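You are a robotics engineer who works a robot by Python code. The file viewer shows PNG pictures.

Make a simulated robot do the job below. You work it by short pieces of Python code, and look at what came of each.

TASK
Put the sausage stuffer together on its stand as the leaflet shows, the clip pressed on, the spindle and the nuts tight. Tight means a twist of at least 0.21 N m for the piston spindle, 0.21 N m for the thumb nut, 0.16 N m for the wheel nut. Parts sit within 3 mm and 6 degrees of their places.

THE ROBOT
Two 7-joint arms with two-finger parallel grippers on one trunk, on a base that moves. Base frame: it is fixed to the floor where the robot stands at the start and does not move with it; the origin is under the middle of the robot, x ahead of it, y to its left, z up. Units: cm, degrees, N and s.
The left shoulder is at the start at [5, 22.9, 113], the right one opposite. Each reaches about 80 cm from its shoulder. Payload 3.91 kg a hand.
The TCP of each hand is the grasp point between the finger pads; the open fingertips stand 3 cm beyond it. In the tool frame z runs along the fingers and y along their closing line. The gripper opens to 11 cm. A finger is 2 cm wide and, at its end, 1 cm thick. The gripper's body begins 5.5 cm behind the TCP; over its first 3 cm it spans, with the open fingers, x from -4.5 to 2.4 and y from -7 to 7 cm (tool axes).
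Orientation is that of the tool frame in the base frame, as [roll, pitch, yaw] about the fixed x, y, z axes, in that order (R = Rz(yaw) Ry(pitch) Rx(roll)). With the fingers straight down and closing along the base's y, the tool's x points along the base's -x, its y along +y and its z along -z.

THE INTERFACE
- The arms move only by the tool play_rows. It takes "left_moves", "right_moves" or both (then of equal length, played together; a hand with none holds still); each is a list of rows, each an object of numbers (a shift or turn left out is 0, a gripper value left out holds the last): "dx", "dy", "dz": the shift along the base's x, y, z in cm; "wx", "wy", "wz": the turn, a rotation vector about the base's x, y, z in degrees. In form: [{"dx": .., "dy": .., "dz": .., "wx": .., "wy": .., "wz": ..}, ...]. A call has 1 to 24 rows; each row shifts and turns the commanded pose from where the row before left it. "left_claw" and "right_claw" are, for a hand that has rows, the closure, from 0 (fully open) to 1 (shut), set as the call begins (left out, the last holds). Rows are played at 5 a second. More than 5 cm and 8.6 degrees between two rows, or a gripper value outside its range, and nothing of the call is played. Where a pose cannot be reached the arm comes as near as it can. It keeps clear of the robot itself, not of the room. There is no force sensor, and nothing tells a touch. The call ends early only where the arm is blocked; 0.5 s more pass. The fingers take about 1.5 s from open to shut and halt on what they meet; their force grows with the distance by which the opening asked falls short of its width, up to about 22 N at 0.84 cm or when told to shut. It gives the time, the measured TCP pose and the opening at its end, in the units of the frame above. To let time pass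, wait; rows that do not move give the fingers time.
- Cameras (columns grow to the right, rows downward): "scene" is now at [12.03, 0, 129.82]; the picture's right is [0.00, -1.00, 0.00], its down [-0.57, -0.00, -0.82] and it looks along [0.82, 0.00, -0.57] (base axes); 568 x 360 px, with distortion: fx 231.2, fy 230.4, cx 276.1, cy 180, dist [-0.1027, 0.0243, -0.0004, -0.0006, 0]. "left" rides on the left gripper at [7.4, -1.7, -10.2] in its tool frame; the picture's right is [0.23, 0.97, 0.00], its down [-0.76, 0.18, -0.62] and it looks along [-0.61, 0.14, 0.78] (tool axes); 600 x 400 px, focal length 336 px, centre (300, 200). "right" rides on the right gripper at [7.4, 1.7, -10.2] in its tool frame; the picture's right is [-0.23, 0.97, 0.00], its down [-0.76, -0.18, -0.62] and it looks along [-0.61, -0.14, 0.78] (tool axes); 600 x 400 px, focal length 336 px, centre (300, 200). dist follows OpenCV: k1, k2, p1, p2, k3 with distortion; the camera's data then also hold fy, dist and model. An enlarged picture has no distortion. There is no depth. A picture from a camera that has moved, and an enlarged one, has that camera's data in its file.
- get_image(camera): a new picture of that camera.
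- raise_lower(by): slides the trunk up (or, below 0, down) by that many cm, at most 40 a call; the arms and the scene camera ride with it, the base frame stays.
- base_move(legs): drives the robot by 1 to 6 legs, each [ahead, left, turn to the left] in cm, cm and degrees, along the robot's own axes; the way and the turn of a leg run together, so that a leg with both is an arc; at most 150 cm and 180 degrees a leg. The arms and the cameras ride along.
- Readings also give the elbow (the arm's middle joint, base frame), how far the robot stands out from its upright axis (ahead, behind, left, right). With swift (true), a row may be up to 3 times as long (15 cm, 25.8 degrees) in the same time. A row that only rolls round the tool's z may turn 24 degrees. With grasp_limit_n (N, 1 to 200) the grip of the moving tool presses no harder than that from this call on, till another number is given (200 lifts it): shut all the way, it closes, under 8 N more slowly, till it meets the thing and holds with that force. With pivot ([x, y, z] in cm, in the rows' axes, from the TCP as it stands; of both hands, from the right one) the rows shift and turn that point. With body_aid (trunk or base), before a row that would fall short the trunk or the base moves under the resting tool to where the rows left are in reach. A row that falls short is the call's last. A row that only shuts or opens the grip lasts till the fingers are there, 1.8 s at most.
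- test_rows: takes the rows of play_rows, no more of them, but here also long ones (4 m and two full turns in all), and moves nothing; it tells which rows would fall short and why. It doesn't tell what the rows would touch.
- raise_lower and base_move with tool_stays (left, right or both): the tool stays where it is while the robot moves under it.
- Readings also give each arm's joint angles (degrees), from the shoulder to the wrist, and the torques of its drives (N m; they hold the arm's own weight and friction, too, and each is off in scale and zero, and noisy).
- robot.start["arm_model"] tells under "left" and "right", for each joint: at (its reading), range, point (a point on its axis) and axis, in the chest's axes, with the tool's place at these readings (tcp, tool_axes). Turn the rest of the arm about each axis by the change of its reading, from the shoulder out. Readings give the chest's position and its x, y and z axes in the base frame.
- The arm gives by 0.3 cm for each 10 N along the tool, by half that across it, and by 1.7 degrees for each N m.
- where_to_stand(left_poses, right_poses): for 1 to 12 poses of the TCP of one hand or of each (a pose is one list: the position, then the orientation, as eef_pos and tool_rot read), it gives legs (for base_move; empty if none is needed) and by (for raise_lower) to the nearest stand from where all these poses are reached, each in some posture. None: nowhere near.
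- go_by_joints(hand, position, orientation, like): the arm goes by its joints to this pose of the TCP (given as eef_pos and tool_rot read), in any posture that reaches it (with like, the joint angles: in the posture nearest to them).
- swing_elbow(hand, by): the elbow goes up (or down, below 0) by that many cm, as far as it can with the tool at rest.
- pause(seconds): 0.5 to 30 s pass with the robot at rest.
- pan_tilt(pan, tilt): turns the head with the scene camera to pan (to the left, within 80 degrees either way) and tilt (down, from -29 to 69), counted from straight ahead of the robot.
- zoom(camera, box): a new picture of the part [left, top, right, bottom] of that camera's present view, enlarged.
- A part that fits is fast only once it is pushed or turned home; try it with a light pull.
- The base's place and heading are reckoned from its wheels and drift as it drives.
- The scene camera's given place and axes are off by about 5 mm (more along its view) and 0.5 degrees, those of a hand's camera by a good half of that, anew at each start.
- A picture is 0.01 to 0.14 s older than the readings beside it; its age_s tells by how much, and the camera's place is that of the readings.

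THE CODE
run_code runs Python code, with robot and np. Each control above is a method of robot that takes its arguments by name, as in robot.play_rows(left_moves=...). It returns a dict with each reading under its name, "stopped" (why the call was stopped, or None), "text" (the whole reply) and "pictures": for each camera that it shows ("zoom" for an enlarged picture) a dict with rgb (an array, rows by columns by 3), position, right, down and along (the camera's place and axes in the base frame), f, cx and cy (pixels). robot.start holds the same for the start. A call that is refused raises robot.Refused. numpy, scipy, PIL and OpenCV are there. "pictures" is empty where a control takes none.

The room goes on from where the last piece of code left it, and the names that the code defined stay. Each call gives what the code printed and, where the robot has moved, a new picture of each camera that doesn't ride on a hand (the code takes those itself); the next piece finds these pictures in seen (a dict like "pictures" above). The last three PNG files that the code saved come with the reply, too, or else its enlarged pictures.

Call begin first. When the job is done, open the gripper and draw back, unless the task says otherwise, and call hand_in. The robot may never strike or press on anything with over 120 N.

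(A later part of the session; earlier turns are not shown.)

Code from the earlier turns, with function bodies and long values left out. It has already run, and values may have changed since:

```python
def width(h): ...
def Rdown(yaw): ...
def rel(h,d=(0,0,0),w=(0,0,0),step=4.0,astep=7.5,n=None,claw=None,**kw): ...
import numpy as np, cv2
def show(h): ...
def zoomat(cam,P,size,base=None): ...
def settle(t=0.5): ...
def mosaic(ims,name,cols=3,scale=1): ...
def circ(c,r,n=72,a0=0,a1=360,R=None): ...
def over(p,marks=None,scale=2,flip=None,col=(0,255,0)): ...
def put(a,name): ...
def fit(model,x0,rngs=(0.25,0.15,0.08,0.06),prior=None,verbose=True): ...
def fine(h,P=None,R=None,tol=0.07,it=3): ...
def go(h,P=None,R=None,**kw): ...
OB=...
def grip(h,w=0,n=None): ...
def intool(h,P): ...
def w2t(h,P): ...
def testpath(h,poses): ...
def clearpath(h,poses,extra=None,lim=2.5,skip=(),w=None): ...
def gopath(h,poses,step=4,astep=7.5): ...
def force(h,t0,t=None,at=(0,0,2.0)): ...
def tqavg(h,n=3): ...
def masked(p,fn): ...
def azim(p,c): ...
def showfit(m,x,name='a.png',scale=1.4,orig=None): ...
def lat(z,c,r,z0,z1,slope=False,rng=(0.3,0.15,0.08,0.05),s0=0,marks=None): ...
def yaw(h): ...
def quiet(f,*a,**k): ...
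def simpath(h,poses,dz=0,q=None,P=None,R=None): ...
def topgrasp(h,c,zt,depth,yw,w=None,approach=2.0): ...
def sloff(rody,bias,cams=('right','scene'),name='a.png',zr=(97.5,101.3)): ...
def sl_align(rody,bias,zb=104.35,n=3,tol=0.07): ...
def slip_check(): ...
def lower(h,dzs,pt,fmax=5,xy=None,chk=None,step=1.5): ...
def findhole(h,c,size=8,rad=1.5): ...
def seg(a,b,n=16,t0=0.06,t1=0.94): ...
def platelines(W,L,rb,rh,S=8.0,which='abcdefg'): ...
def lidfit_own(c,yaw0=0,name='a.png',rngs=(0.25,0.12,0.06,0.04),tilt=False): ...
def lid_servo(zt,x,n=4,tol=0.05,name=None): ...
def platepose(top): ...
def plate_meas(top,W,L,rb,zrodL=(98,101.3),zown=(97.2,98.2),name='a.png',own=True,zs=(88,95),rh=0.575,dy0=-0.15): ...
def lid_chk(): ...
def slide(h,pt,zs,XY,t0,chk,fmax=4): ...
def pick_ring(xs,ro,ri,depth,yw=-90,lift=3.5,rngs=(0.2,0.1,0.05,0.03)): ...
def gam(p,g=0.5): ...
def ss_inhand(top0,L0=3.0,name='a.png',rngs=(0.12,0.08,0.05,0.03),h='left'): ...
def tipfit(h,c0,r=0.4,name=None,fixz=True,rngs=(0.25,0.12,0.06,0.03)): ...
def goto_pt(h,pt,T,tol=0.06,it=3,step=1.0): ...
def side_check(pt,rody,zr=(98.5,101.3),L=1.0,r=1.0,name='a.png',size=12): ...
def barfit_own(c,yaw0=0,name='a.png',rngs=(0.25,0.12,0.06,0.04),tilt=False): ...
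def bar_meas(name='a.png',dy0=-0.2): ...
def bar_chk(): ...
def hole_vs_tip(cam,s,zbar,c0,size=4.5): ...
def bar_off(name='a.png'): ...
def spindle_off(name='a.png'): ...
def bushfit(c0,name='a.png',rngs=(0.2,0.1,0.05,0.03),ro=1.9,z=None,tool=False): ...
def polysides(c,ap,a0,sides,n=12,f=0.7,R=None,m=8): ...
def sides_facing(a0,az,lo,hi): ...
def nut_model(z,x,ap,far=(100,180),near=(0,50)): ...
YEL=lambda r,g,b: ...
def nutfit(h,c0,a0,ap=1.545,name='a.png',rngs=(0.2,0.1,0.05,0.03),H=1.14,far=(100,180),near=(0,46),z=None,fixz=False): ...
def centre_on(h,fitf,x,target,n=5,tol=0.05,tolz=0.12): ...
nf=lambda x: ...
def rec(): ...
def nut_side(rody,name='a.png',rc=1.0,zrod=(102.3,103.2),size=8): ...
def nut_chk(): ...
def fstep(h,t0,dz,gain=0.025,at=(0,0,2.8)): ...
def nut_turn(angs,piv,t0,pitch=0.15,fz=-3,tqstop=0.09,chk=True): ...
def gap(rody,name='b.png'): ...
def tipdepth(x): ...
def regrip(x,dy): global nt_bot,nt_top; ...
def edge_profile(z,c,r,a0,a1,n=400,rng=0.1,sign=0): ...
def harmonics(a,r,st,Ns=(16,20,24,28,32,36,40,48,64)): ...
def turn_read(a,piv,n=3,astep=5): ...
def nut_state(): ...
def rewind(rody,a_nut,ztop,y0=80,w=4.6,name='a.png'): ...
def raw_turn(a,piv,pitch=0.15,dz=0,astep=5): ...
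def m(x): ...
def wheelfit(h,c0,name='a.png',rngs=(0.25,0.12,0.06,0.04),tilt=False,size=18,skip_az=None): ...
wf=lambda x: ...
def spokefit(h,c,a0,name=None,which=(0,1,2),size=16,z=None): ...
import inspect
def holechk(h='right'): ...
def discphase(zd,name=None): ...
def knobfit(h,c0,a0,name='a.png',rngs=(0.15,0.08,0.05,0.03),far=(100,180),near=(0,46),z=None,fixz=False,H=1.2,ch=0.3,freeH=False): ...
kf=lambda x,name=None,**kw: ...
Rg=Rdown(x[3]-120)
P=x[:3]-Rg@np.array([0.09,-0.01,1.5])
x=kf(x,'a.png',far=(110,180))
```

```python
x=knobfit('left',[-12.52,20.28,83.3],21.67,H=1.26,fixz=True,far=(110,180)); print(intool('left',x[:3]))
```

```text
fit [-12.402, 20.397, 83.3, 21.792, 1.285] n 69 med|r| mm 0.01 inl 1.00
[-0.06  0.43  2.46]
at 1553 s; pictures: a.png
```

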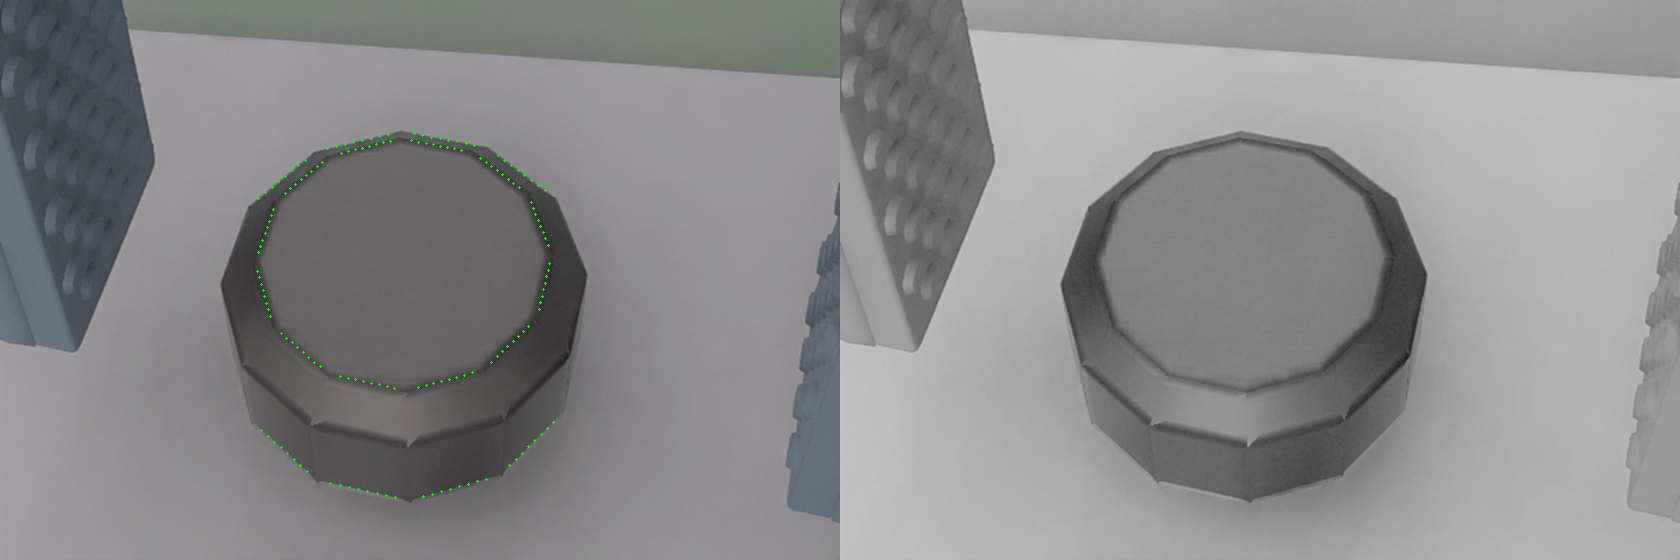

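```python
kf=lambda x,name=None,**kw: quiet(knobfit,'left',x[:3],x[3],name=name,H=1.28,fixz=True,far=(115,180),rngs=(0.3,0.2,0.1,0.05,0.03),**kw)
x=centre_on('left',kf,x,[0.09,-0.01,1.5],tol=0.06,n=5); x=kf(x,'a.png'); print(x,yaw('left')); show('left')
```

```text
in tool [0.09 0.08 1.58]
[-12.41  20.33  83.3   21.68   1.35] -98.46819197769574
left P [-12.5   20.26  84.88] rot(vs down) [ -0.33  -0.09 -98.47] w 5.56 j [ 58.5  54.9 -95.2 122.3  57.4 -74.5 -25.6] tq [9.03 1.53 3.94 2.58 0.04 0.08 0.04] elbow [-22.58  47.3  112.98] chest [-44.15   0.09 123.09]
at 1555 s; pictures: scene, a.png
```

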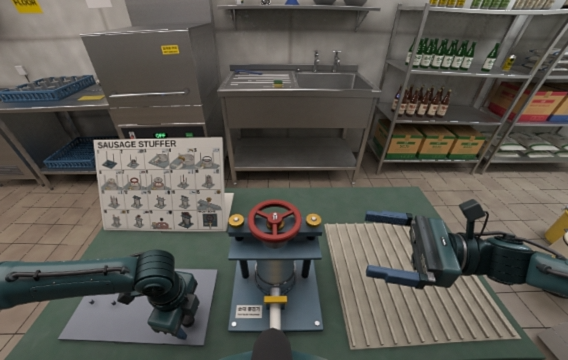

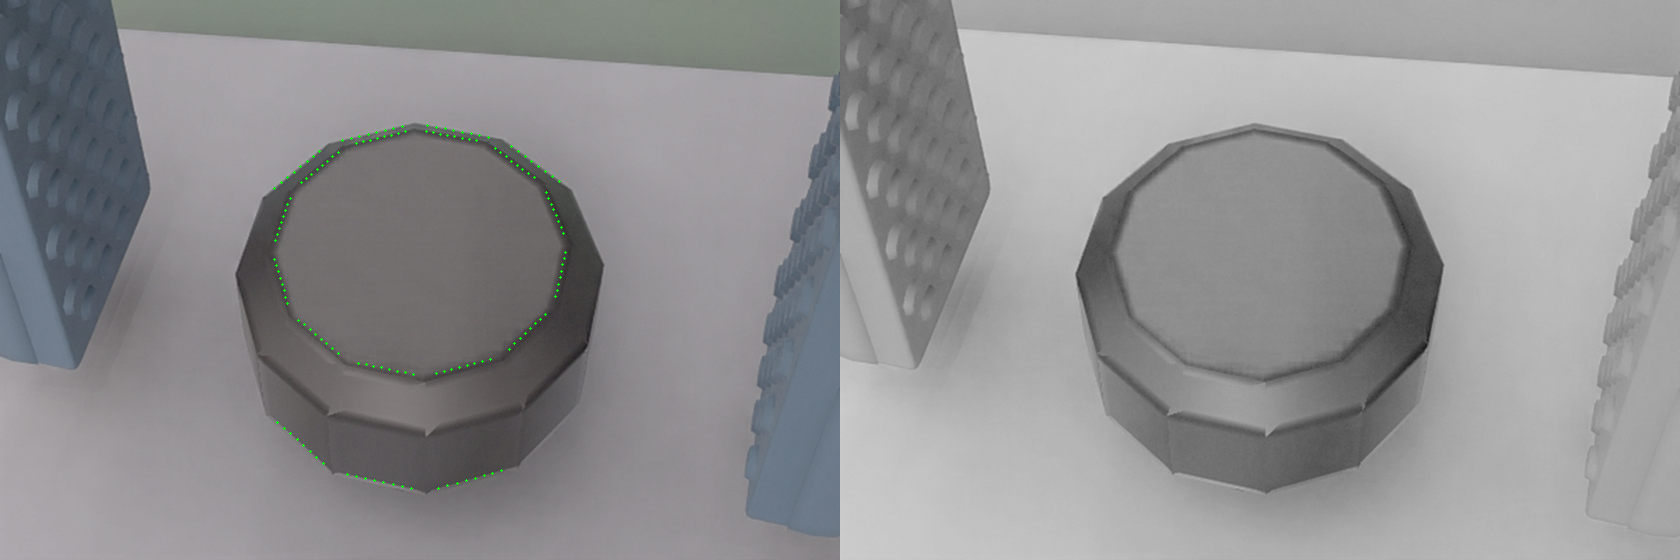

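```python
grip('left',3.6); w=grip('left',0,200); print('w',w)
x=kf(x); nt_top=intool('left',x[:3]); a_in=x[3]-yaw('left'); print(nt_top)
rel('left',[0,0,2],step=0.7); rel('left',[0,0,5],step=2); settle(); print(width('left'))
c=w2t('left',nt_top)[0]
x=knobfit('left',c,a_in+yaw('left'),H=1.28,far=(115,180),near=(0,46)); print(intool('left',x[:3]))
```

```text
w 2.82
[0.1  0.   1.58]
2.82
fit [-12.435, 20.287, 90.338, 21.606, 1.276] n 61 med|r| mm 0.03 inl 1.00
[ 0.15 -0.01  1.57]
at 1560 s; pictures: scene, a.png
```

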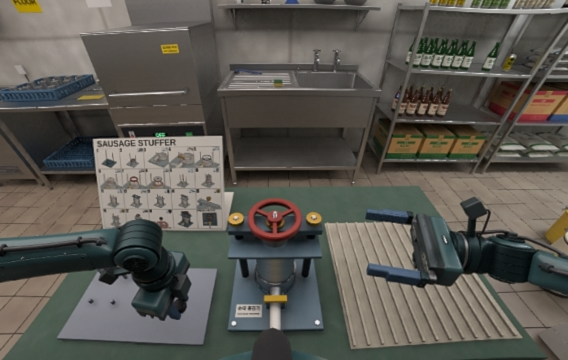

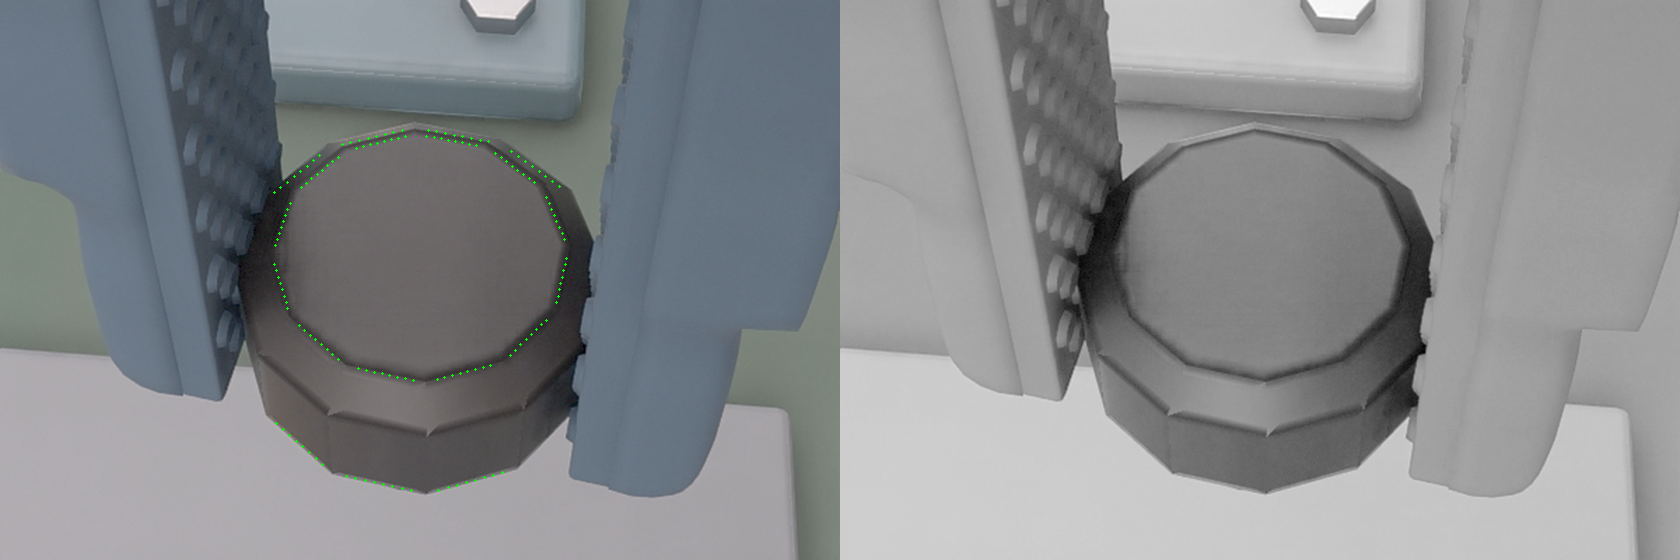

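```python
OB.pop('knob',None)
nt_top=np.array([0.14,0.0,1.55]); nt_bot=nt_top+[0,0,2.45]
path=[((-10,22,112.5),Rdown(-90)),((-2,6,112.5),Rdown(-10)),((0,0,112),Rdown(75))]
print(clearpath('left',path)); simpath('left',path); print(testpath('left',path))
```

```text
{}
  q [  92.   59.  -74.  128.  103. -104.  -20.] err 0.00 margin 11 elbow [-22.  49. 124.] {}
  q [ 97.  25. -83. 101.  99. -99.  67.] err 0.00 margin 16 elbow [-10.  34. 127.] {}
  q [100.  14. -88.  90. 100. -95. 151.] err 0.00 margin 20 elbow [ -9.  29. 128.] {}
every row is in reach
at 1560 s; pictures: scene
```

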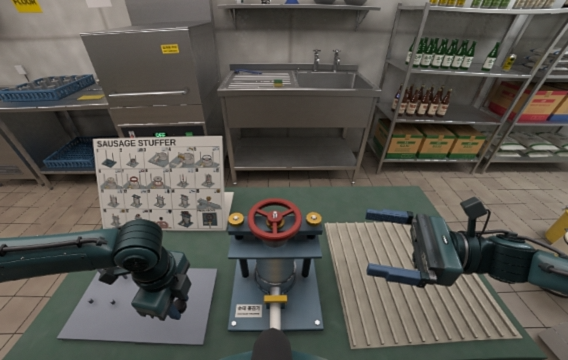

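```python
gopath('left',path[:1]); gopath('left',path[1:]); fine('left',(0,0,112),Rdown(75)); show('left')
B=w2t('left',nt_bot)[0]; print(B)
put(over(gam(zoomat('right',[0,0,107],11)),[circ(B,0.8,20),circ([0,0,105.28],0.3,12)],2),'a.png')
put(over(zoomat('left',[0,0,105.3],9),[circ([0,0,105.28],0.3,12)],2),'b.png')
```

```text
left P [ -0.03   0.04 111.95] rot(vs down) [-0.01  0.32 74.82] w 2.82 j [100.   14.1 -87.2  89.6  99.9 -95.2 151.1] tq [14.37  0.23  5.81 -0.97  0.04  0.11  0.07] elbow [ -8.85  28.4  127.79] chest [-44.07   0.13 122.44]
[ -0.08  -0.11 107.95]
at 1569 s; pictures: scene, a.png, b.png
```

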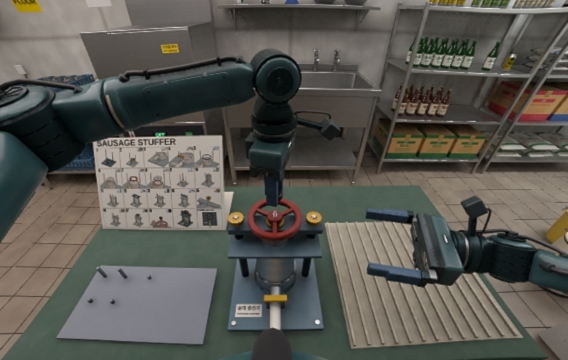

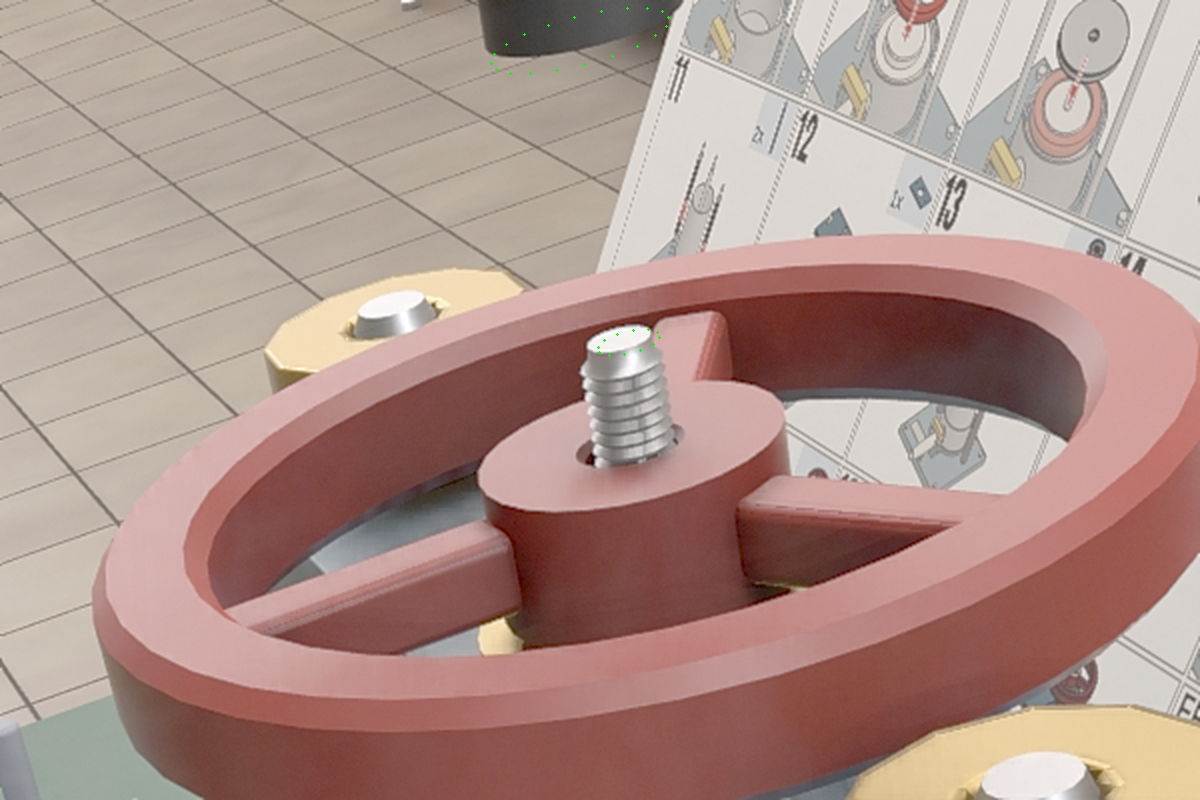

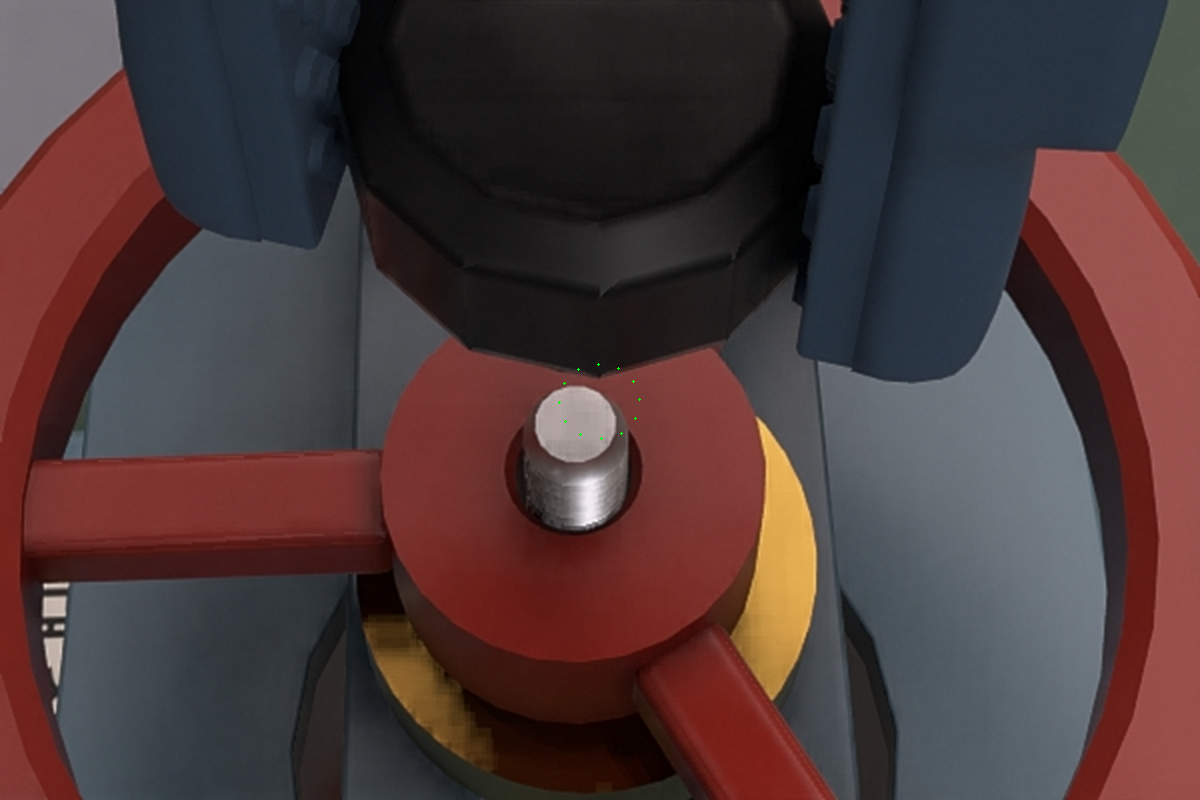

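```python
z=zoomat('left',[-0.17,-0.2,105.28],6); m=lambda x:[(z,circ(x[:3],x[3],30,0,350),-1)]
tp=fit(m,[-0.17,-0.2,105.28,0.3],rngs=(0.1,0.06,0.03),prior=[9,9,0.001,0.3]); showfit(m,tp,'b.png',1.0)
nt_bot=nt_top+[0,0,2.35]
XY=tp[:2].copy()
goto_pt('left',nt_bot,[XY[0],XY[1],105.9])
B=w2t('left',nt_bot)[0]
zr=zoomat('right',[0,0,105.8],7); put(over(gam(zr),[circ(B,0.85,20),circ([XY[0],XY[1],105.28],0.3,12)],2),'a.png')
put(over(gam(zoomat('left',[0,0,105.3],9)),[circ([XY[0],XY[1],104.3],1.5,30)],2),'c.png')
```

```text
fit [-0.189, -0.175, 105.28, 0.3] n 34 med|r| mm 0.01 inl 1.00
at [ -0.32  -0.22 105.91] target [ -0.19  -0.17 105.9 ]
at 1572 s; pictures: scene, b.png, a.png, c.png
```

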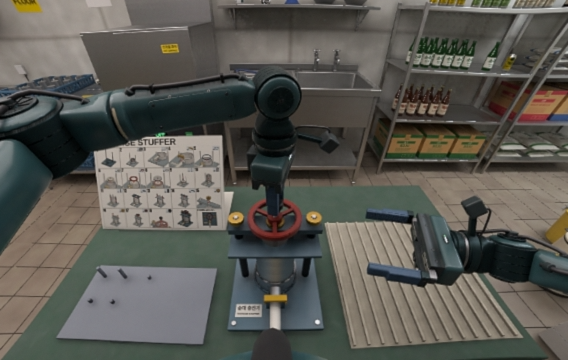

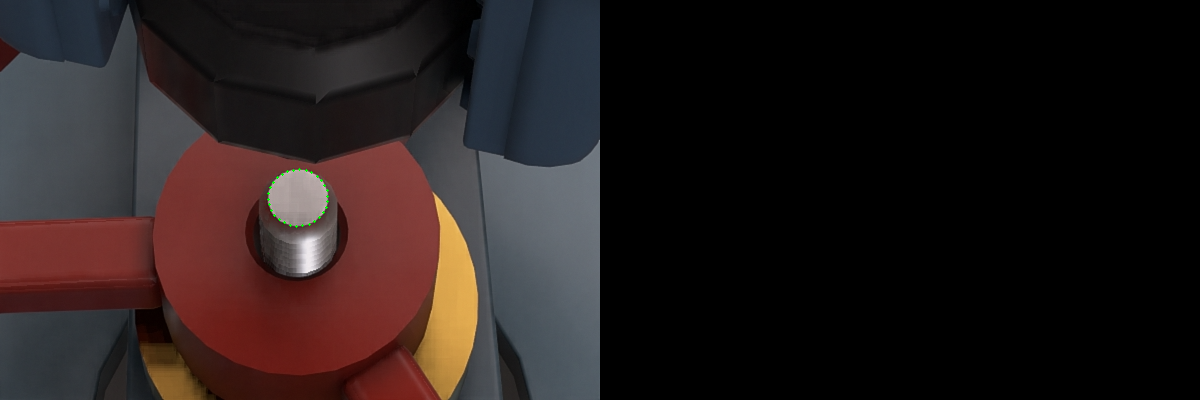

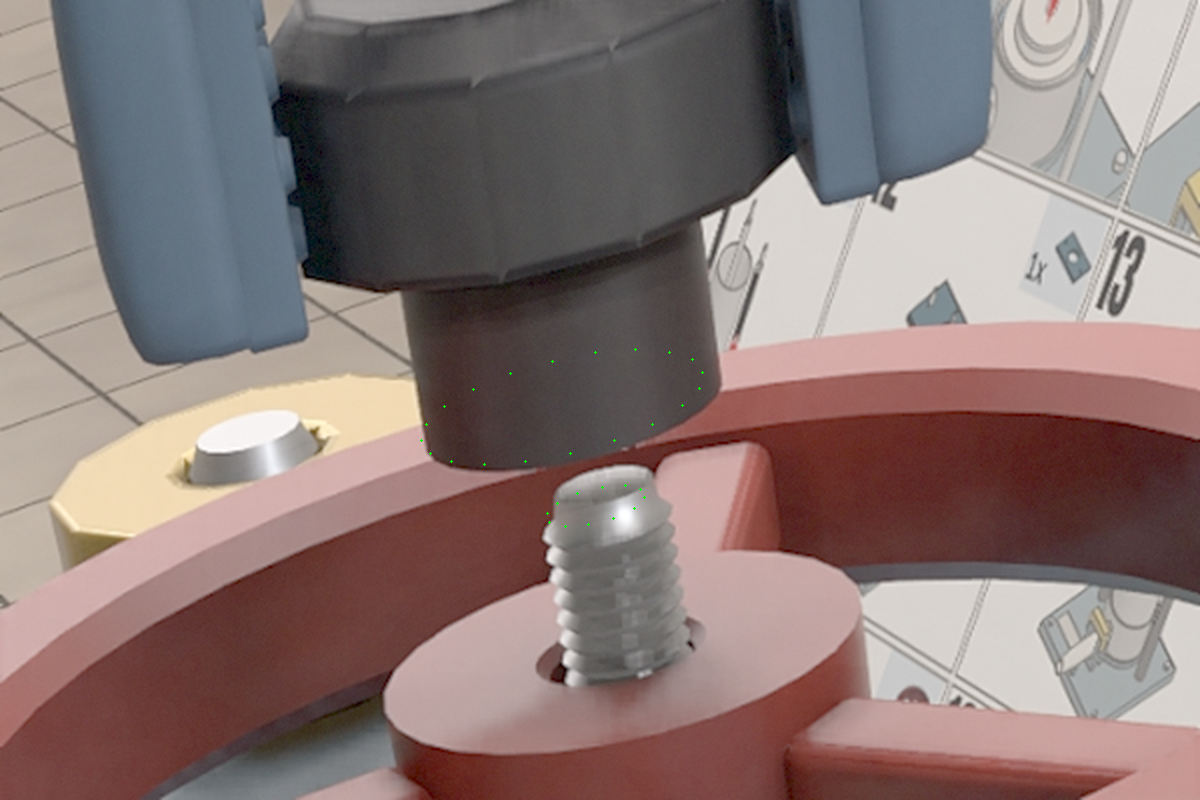

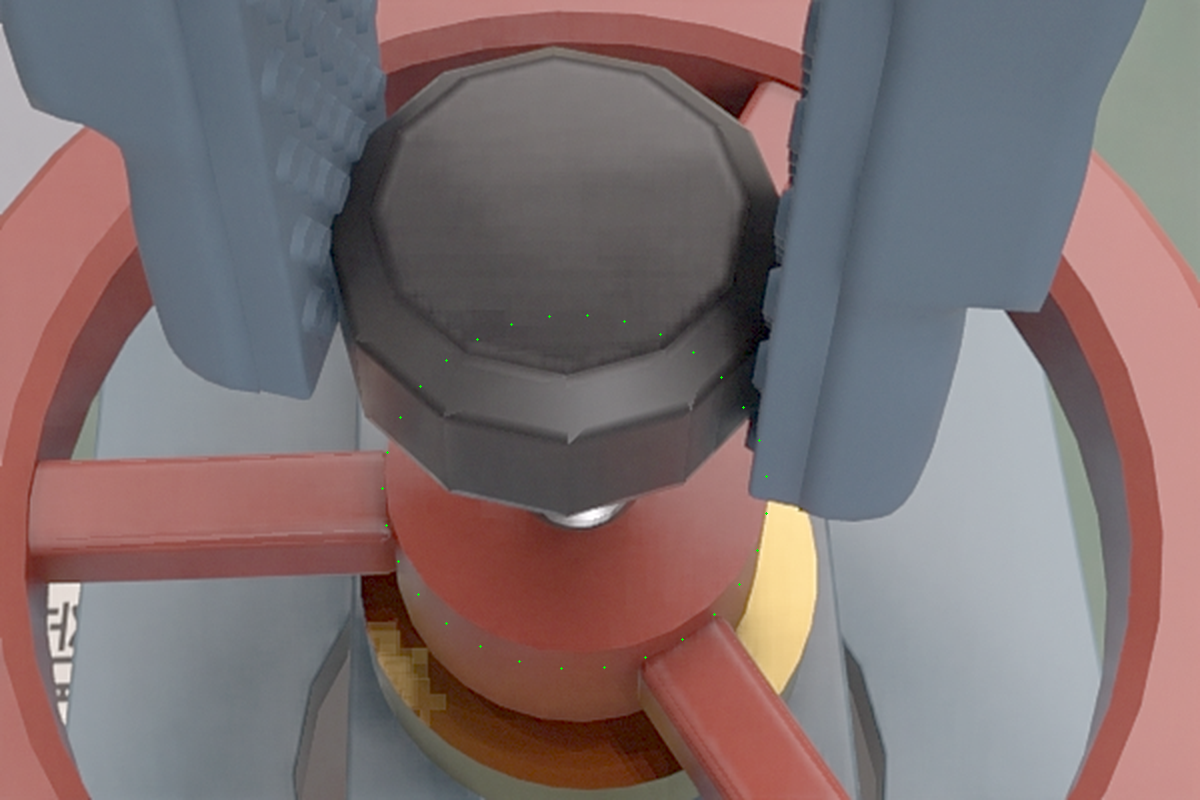

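```python
def hubfit(z,c0,name=None,fixz=True,span=85):
    a=azim(z,c0[:2]); m=lambda x:[(gam(z),circ(x[:3],1.5,40,a-span,a+span))]
    x=quiet(fit,m,np.array(c0,float),rngs=(0.25,0.12,0.06,0.03),prior=[9,9,0.001 if fixz else 9])
    if name: put(over(gam(z),[k[1] for k in m(x)],1.5),name)
    return x
h0=hubfit(z,[-0.15,-0.1,104.3],'b.png',span=110); print('hub then',h0,'tip',tp[:2],hubfit(z,h0,fixz=False,span=110))
dh=tp[:2]-h0[:2]
def kn_side(name='a.png'):
    B=w2t('left',nt_bot)[0]; zr=zoomat('right',[0,0,105.6],7); mk=[]; a=azim(zr,[0,0])
    g=masked(zr,lambda r,g,b:np.log(np.maximum(np.maximum(r,g),b)/12.+1)/3)
    b=lat(g,(B[0]+0.05,B[1]),0.9,B[2]+0.15,B[2]+0.6,marks=mk,rng=(0.2,0.1,0.05))
    s=lat(masked(zr,lambda r,g,b:(r-g)/(r+g+10.)/0.5),(-0.07,0.02),0.38,104.5,105.0,marks=mk,rng=(0.15,0.08,0.05))
    print('stem',b[0].round(2),round(b[1],3),np.round(b[3:],2),'stud',round(s[1],3),np.round(s[3:],2))
    put(over(gam(zr),mk,1.5),name); return b[0],s[1]-b[1]
def kn_own(name=None):
    z1=zoomat('left',[0,0,104.8],8); h1=hubfit(z1,[-0.15,-0.05,104.3],name,span=80); B=w2t('left',nt_bot)[0]
    return h1[:2]+dh-B[:2]
print(kn_own('c.png')); print(kn_side())
```

```text
hub then [ -0.21  -0.11 104.3 ] tip [-0.19 -0.17] [ -0.21  -0.1  104.28]
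[0.18 0.1 ]
stem [-0.95  0.32] 0.169 [0.89 0.96] stud 0.066 [0.38 1.  ]
(array([-0.95,  0.32]), -0.10303832741263634)
at 1572 s; pictures: b.png, c.png, a.png
```

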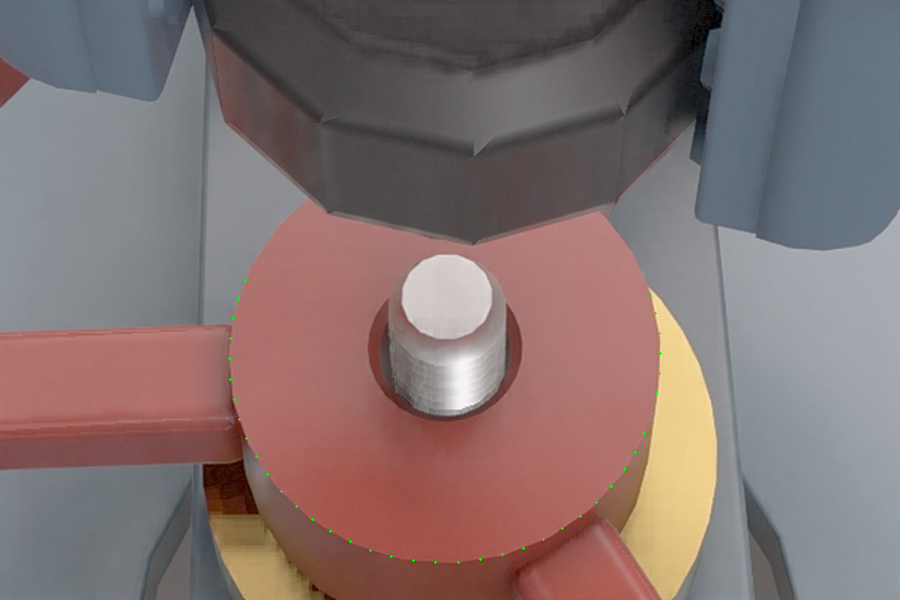

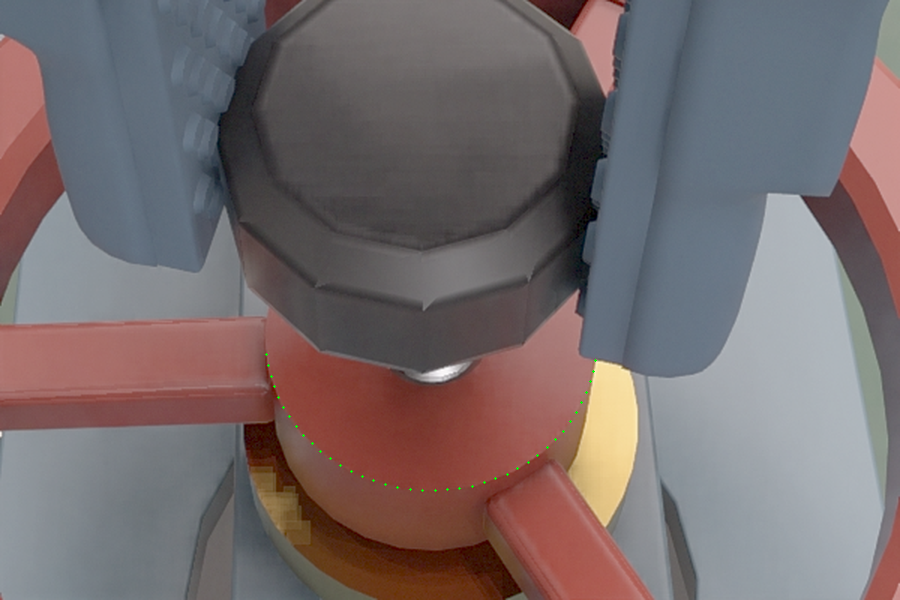

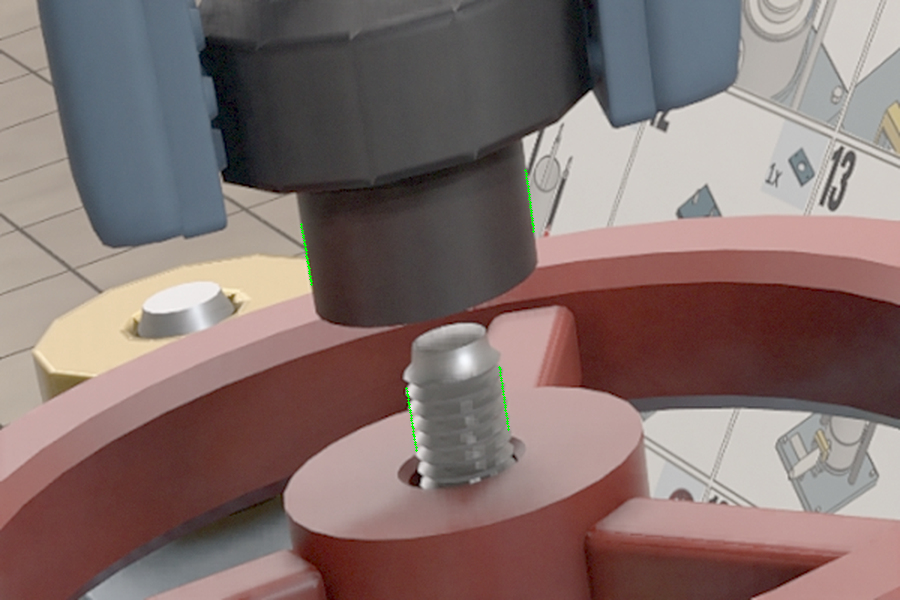

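```python
e=np.array([0.15,0.1])
for i in range(4):
    B=w2t('left',nt_bot)[0]; rel('left',[e[0]*0.9,e[1]*0.9,105.5-B[2]],step=0.4); settle()
    e=kn_own()-[0.03,0]; print(w2t('left',nt_bot)[0],e)
    if np.linalg.norm(e)<0.07: break
print(kn_side())
t0=tqavg('left',3); print(t0[6])
for zt in [105.25,105.05,104.9,104.75]:
    B=w2t('left',nt_bot)[0]; e=np.clip(e,-0.1,0.1); rel('left',[e[0]*0.8,e[1]*0.8,zt-B[2]],step=0.3); settle()
    F=force('left',t0,at=(0,0,3.8)); e=kn_own()-[0.03,0]; print(w2t('left',nt_bot)[0],e,F.round(2))
    if F[2]<-2.5: break
put(over(gam(zoomat('right',[0,0,105.4],7)),None,1.6),'b.png')
```

```text
[ -0.05  -0.14 105.36] [-0.08 -0.04]
[ -0.11  -0.09 105.57] [ 0.02 -0.04]
stem [-0.95  0.33] 0.098 [0.89 1.  ] stud 0.065 [0.38 1.  ]
(array([-0.95,  0.33]), -0.032744248294225856)
0.05666666666666667
[ -0.25  -0.07 105.26] [ 0.11 -0.05] [-0.76 -0.15 -1.65  0.04 -0.05  0.01]
[ -0.15  -0.17 105.05] [-0.04 -0.03] [-0.08 -0.26  0.59  0.05 -0.03 -0.01]
[ -0.13  -0.23 104.95] [-0.02 -0.01] [ 0.05 -2.78 -0.1   0.12 -0.01  0.01]
[ -0.13  -0.24 104.95] [-0.02 -0.01] [ 0.24 -2.95 -2.36  0.02  0.05  0.  ]
at 1580 s; pictures: scene, a.png, b.png
```

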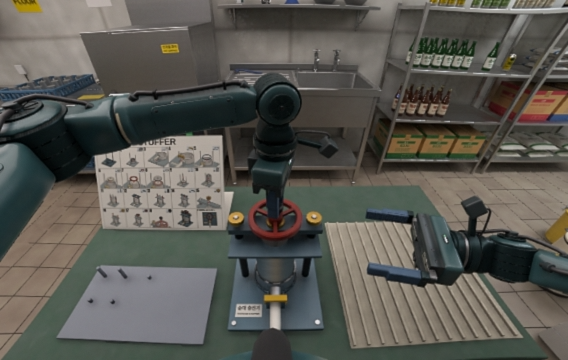

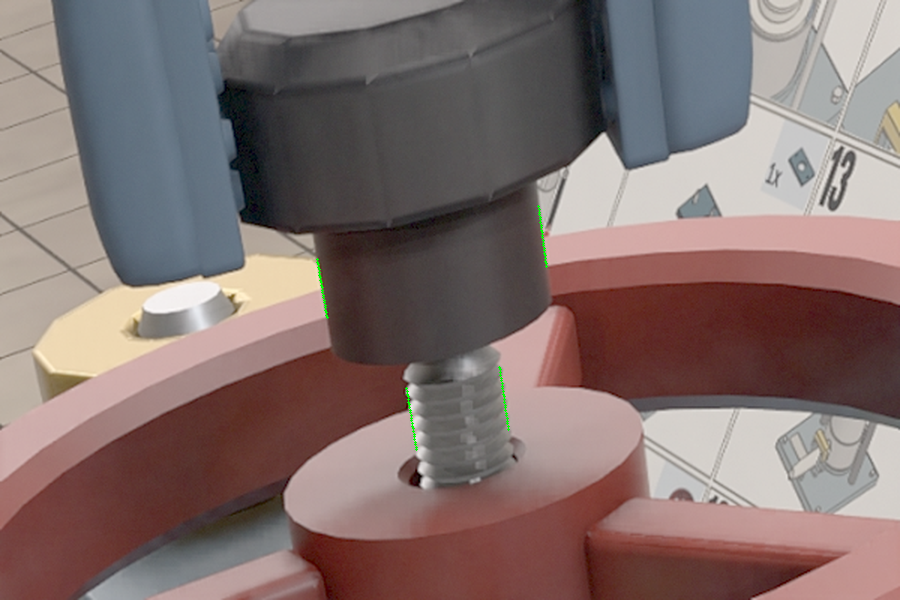

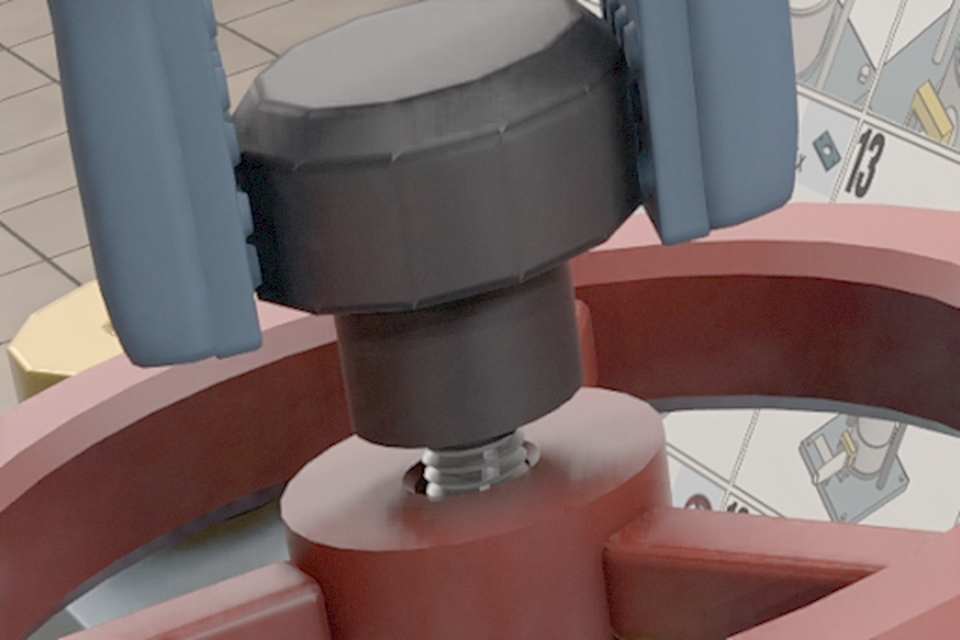

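```python
gapz=104.95
def kn_gap(name=None):
    global gapz
    zr=zoomat('right',[0,0,104.8],8); a=azim(zr,[0,0]); g=masked(zr,lambda r,g,b:(r-g)/(r+g+10.)/0.5)
    m=lambda x:[(g,circ([-0.07+x[1],0.03,x[0]],0.89,12,a-75,a-35)),(g,circ([-0.07+x[1],0.03,x[0]],0.89,12,a+35,a+75))]
    x=quiet(fit,m,[min(gapz,w2t('left',nt_bot)[0][2]+0.1),0.],rngs=(0.2,0.1,0.05,0.03),prior=[9,0.1]); gapz=x[0]
    if name: put(over(gam(zr),[k[1] for k in m(x)],1.6),name)
    return round(x[0],3)
def nut_chk(): return kn_gap()
print(kn_gap('a.png'))
piv=(nt_top[0]-0.09,0.02)
ok=nut_turn([20,40,60,60,60,60],piv,t0,pitch=0.125)
kn_gap('b.png'); show('left')
```

```text
104.873
yaw 55 [ -0.17  -0.17 104.86] w 2.82 dtq7 0.01 F [-0.6 -1.1 -2.8] 104.875
yaw 15 [ -0.25  -0.19 104.81] w 2.82 dtq7 -0.05 F [-0.4 -1.9 -3.2] 104.84
yaw -45 [ -0.24   0.03 104.87] w 2.82 dtq7 -0.04 F [-1.7 -3.  -5.4] 104.823
yaw -105 [ -0.08   0.07 104.93] w 2.82 dtq7 -0.01 F [-4.4 -0.7 -3.4] 104.788
yaw -165 [ -0.     0.06 104.79] w 2.82 dtq7 -0.02 F [-2.4 -0.9 -3.8] 104.768
yaw 135 [  0.01  -0.16 104.74] w 2.82 dtq7 -0.03 F [-2.8  1.3 -3.4] 104.739
left P [ -0.08  -0.06 108.64] rot(vs down) [  0.09   0.16 134.91] w 2.82 j [  89.9   14.3  -83.4   91.6   90.2  -96.4 -147.6] tq [12.85 -0.09  4.47  0.23  0.14 -0.13  0.03] elbow [ -8.45  28.62 124.34] chest [-44.05   0.11 124.09]
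at 1592 s; pictures: scene, a.png, b.png
```

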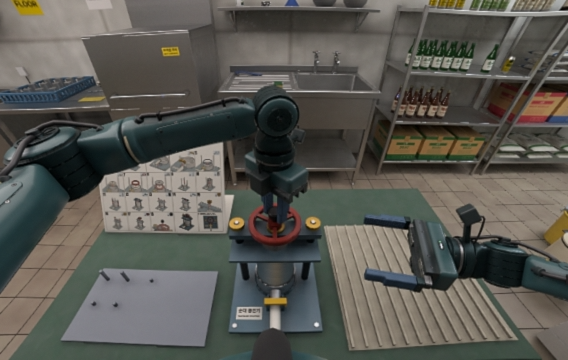

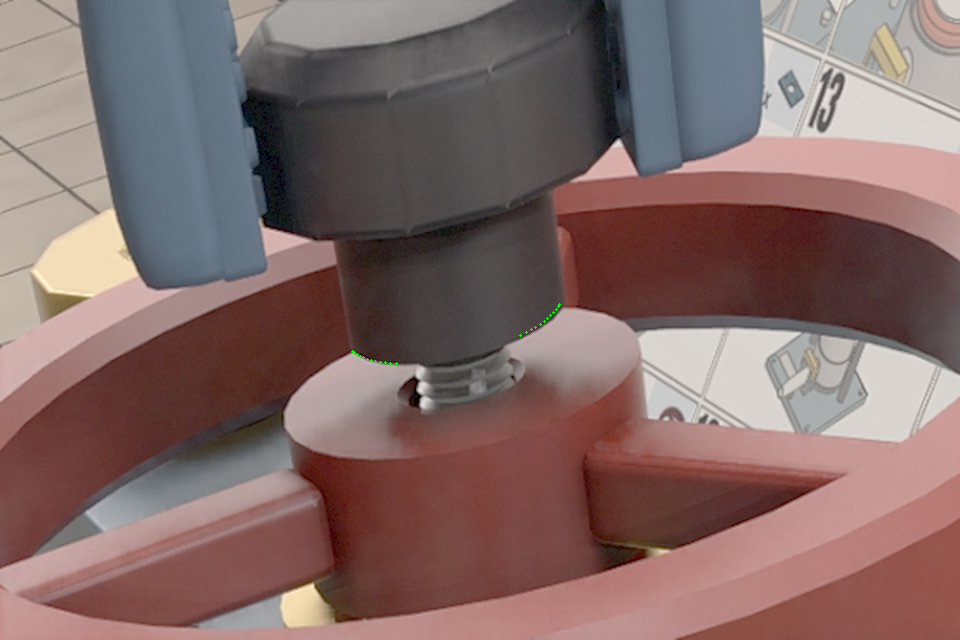

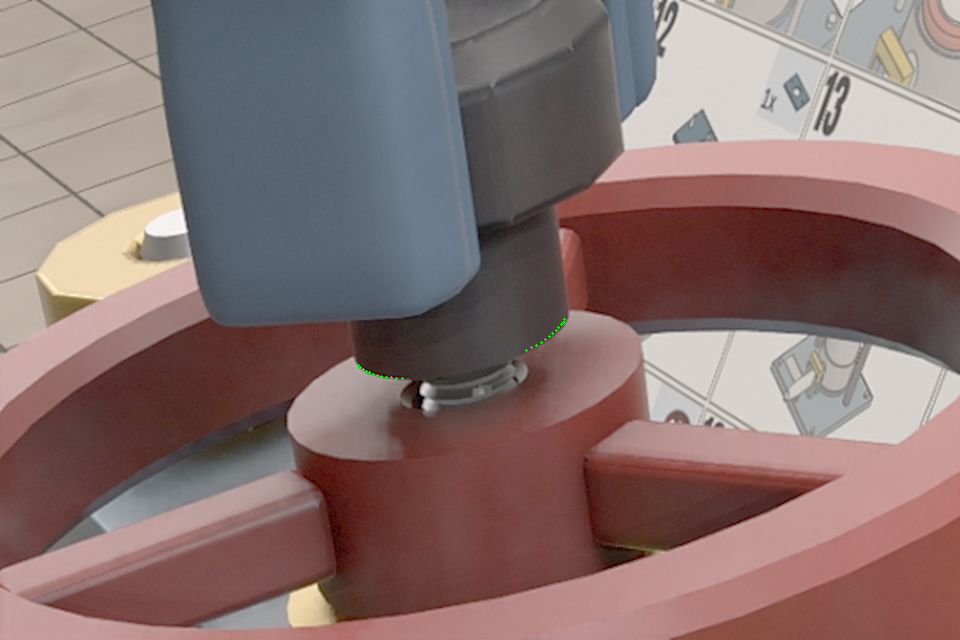

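```python
def kn_rewind(y0=80,w=4.6,name='a.png'):
    a_nut=a_in+yaw('left'); ztop=w2t('left',nt_top)[0][2]
    rel('left',[0,0,0.1]); grip('left',w)
    yt=y0-((y0-(a_nut-90))%30); back=(yt-yaw('left'))%360; rel('left',[0,0,0],[0,0,back],astep=20); settle()
    x=knobfit('left',[-0.16,-0.15,ztop],a_nut,H=1.28,fixz=True,far=(115,180),rngs=(0.3,0.2,0.1,0.05,0.03),name=name)
    dy=(x[3]-90-yaw('left')+15)%30-15
    print('nut',x,'dyaw %.1f'%dy,'in tool',intool('left',x[:3])); return x,dy
x,dy=kn_rewind()
```

```text
fit [-0.069, -0.032, 107.089, 255.291, 1.351] n 69 med|r| mm 0.05 inl 0.99
nut [ -0.07  -0.03 107.09 255.29   1.35] dyaw 0.1 in tool [0.2  0.01 1.65]
at 1598 s; pictures: scene, a.png
```

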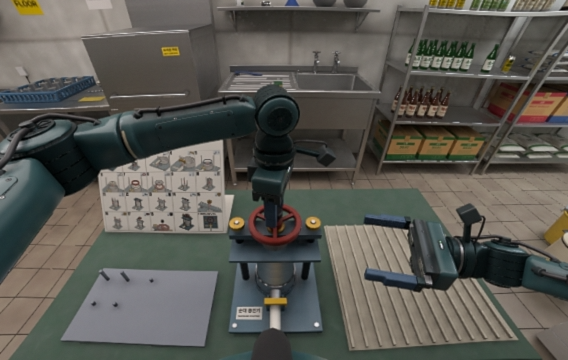

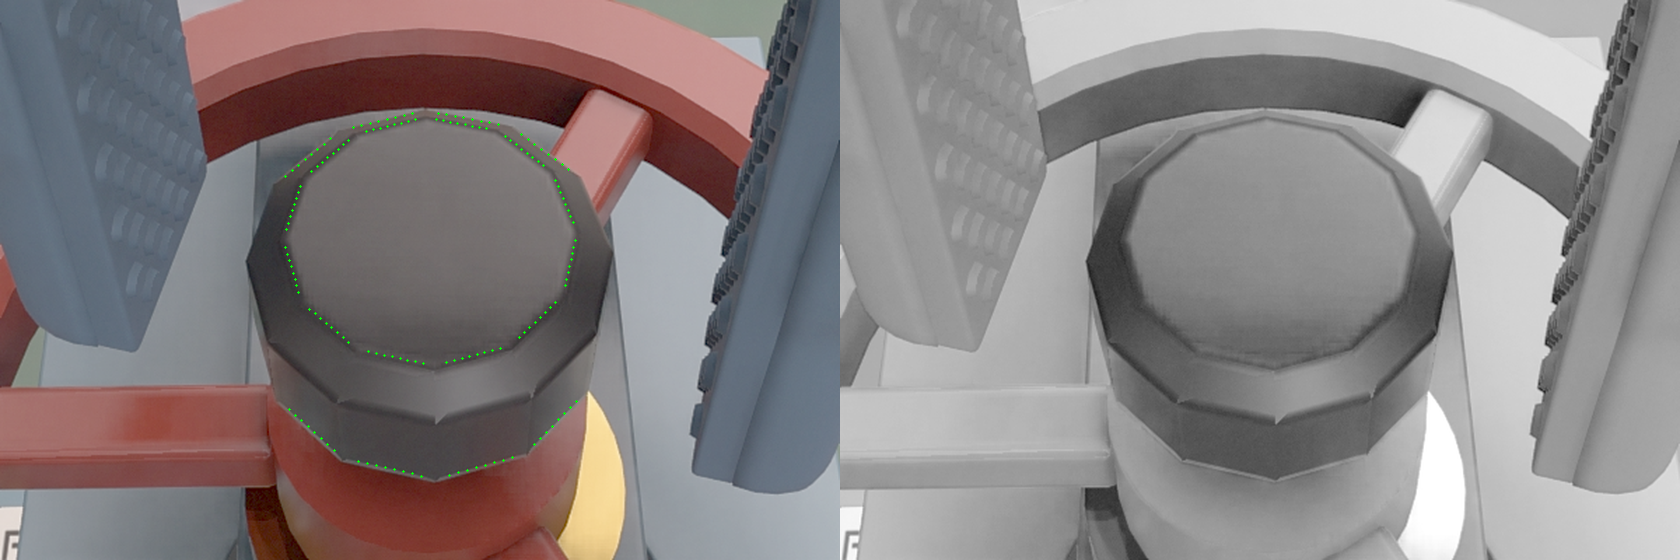

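```python
def kn_regrip(x,dy):
    global nt_top,nt_bot,a_in
    if abs(dy)>0.7: rel('left',[0,0,0],[0,0,dy]); settle()
    x=centre_on('left',kf,x,[0.10,-0.01,1.55],tol=0.07,n=4)
    t0=tqavg('left',2); w=grip('left',0); x=kf(x); nt_top=intool('left',x[:3]); nt_bot=nt_top+[0,0,2.35]; a_in=x[3]-yaw('left')
    print('w',w,'top',nt_top,'F',force('left',t0,at=(0,0,2.8))[:3].round(1),'tq7 base',t0[6]); return t0,x
t0,x=kn_regrip(x,dy); piv=(nt_top[0]-0.10,0.02)
ok=nut_turn([60,60,60,60,60],piv,t0,pitch=0.14,fz=-2)
kn_gap('b.png')
if ok: x,dy=kn_rewind()
```

```text
in tool [0.14 0.02 1.49]
w 2.78 top [0.13 0.   1.49] F [0.4 0.3 0.2] tq7 base 0.055
yaw 15 [ -0.22  -0.11 104.76] w 2.78 dtq7 -0.00 F [-0.4 -0.1 -0.1] 104.725
yaw -45 [ -0.2   -0.05 104.74] w 2.78 dtq7 -0.04 F [-2.8  0.7 -0.6] 104.729
yaw -105 [ -0.05  -0.   104.69] w 2.78 dtq7 -0.04 F [-1.3  0.1 -2.8] 104.683
yaw -165 [ -0.08  -0.   104.72] w 2.78 dtq7 -0.03 F [-0.9 -0.3 -2.7] 104.643
yaw 135 [ -0.04  -0.1  104.71] w 2.78 dtq7 -0.04 F [ 0.3 -0.  -3.5] 104.645
fit [-0.142, -0.126, 107.055, 315.246, 1.318] n 61 med|r| mm 0.04 inl 0.98
nut [ -0.14  -0.13 107.06 315.25   1.32] dyaw 0.7 in tool [0.18 0.   1.51]
at 1617 s; pictures: scene, b.png, a.png
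```

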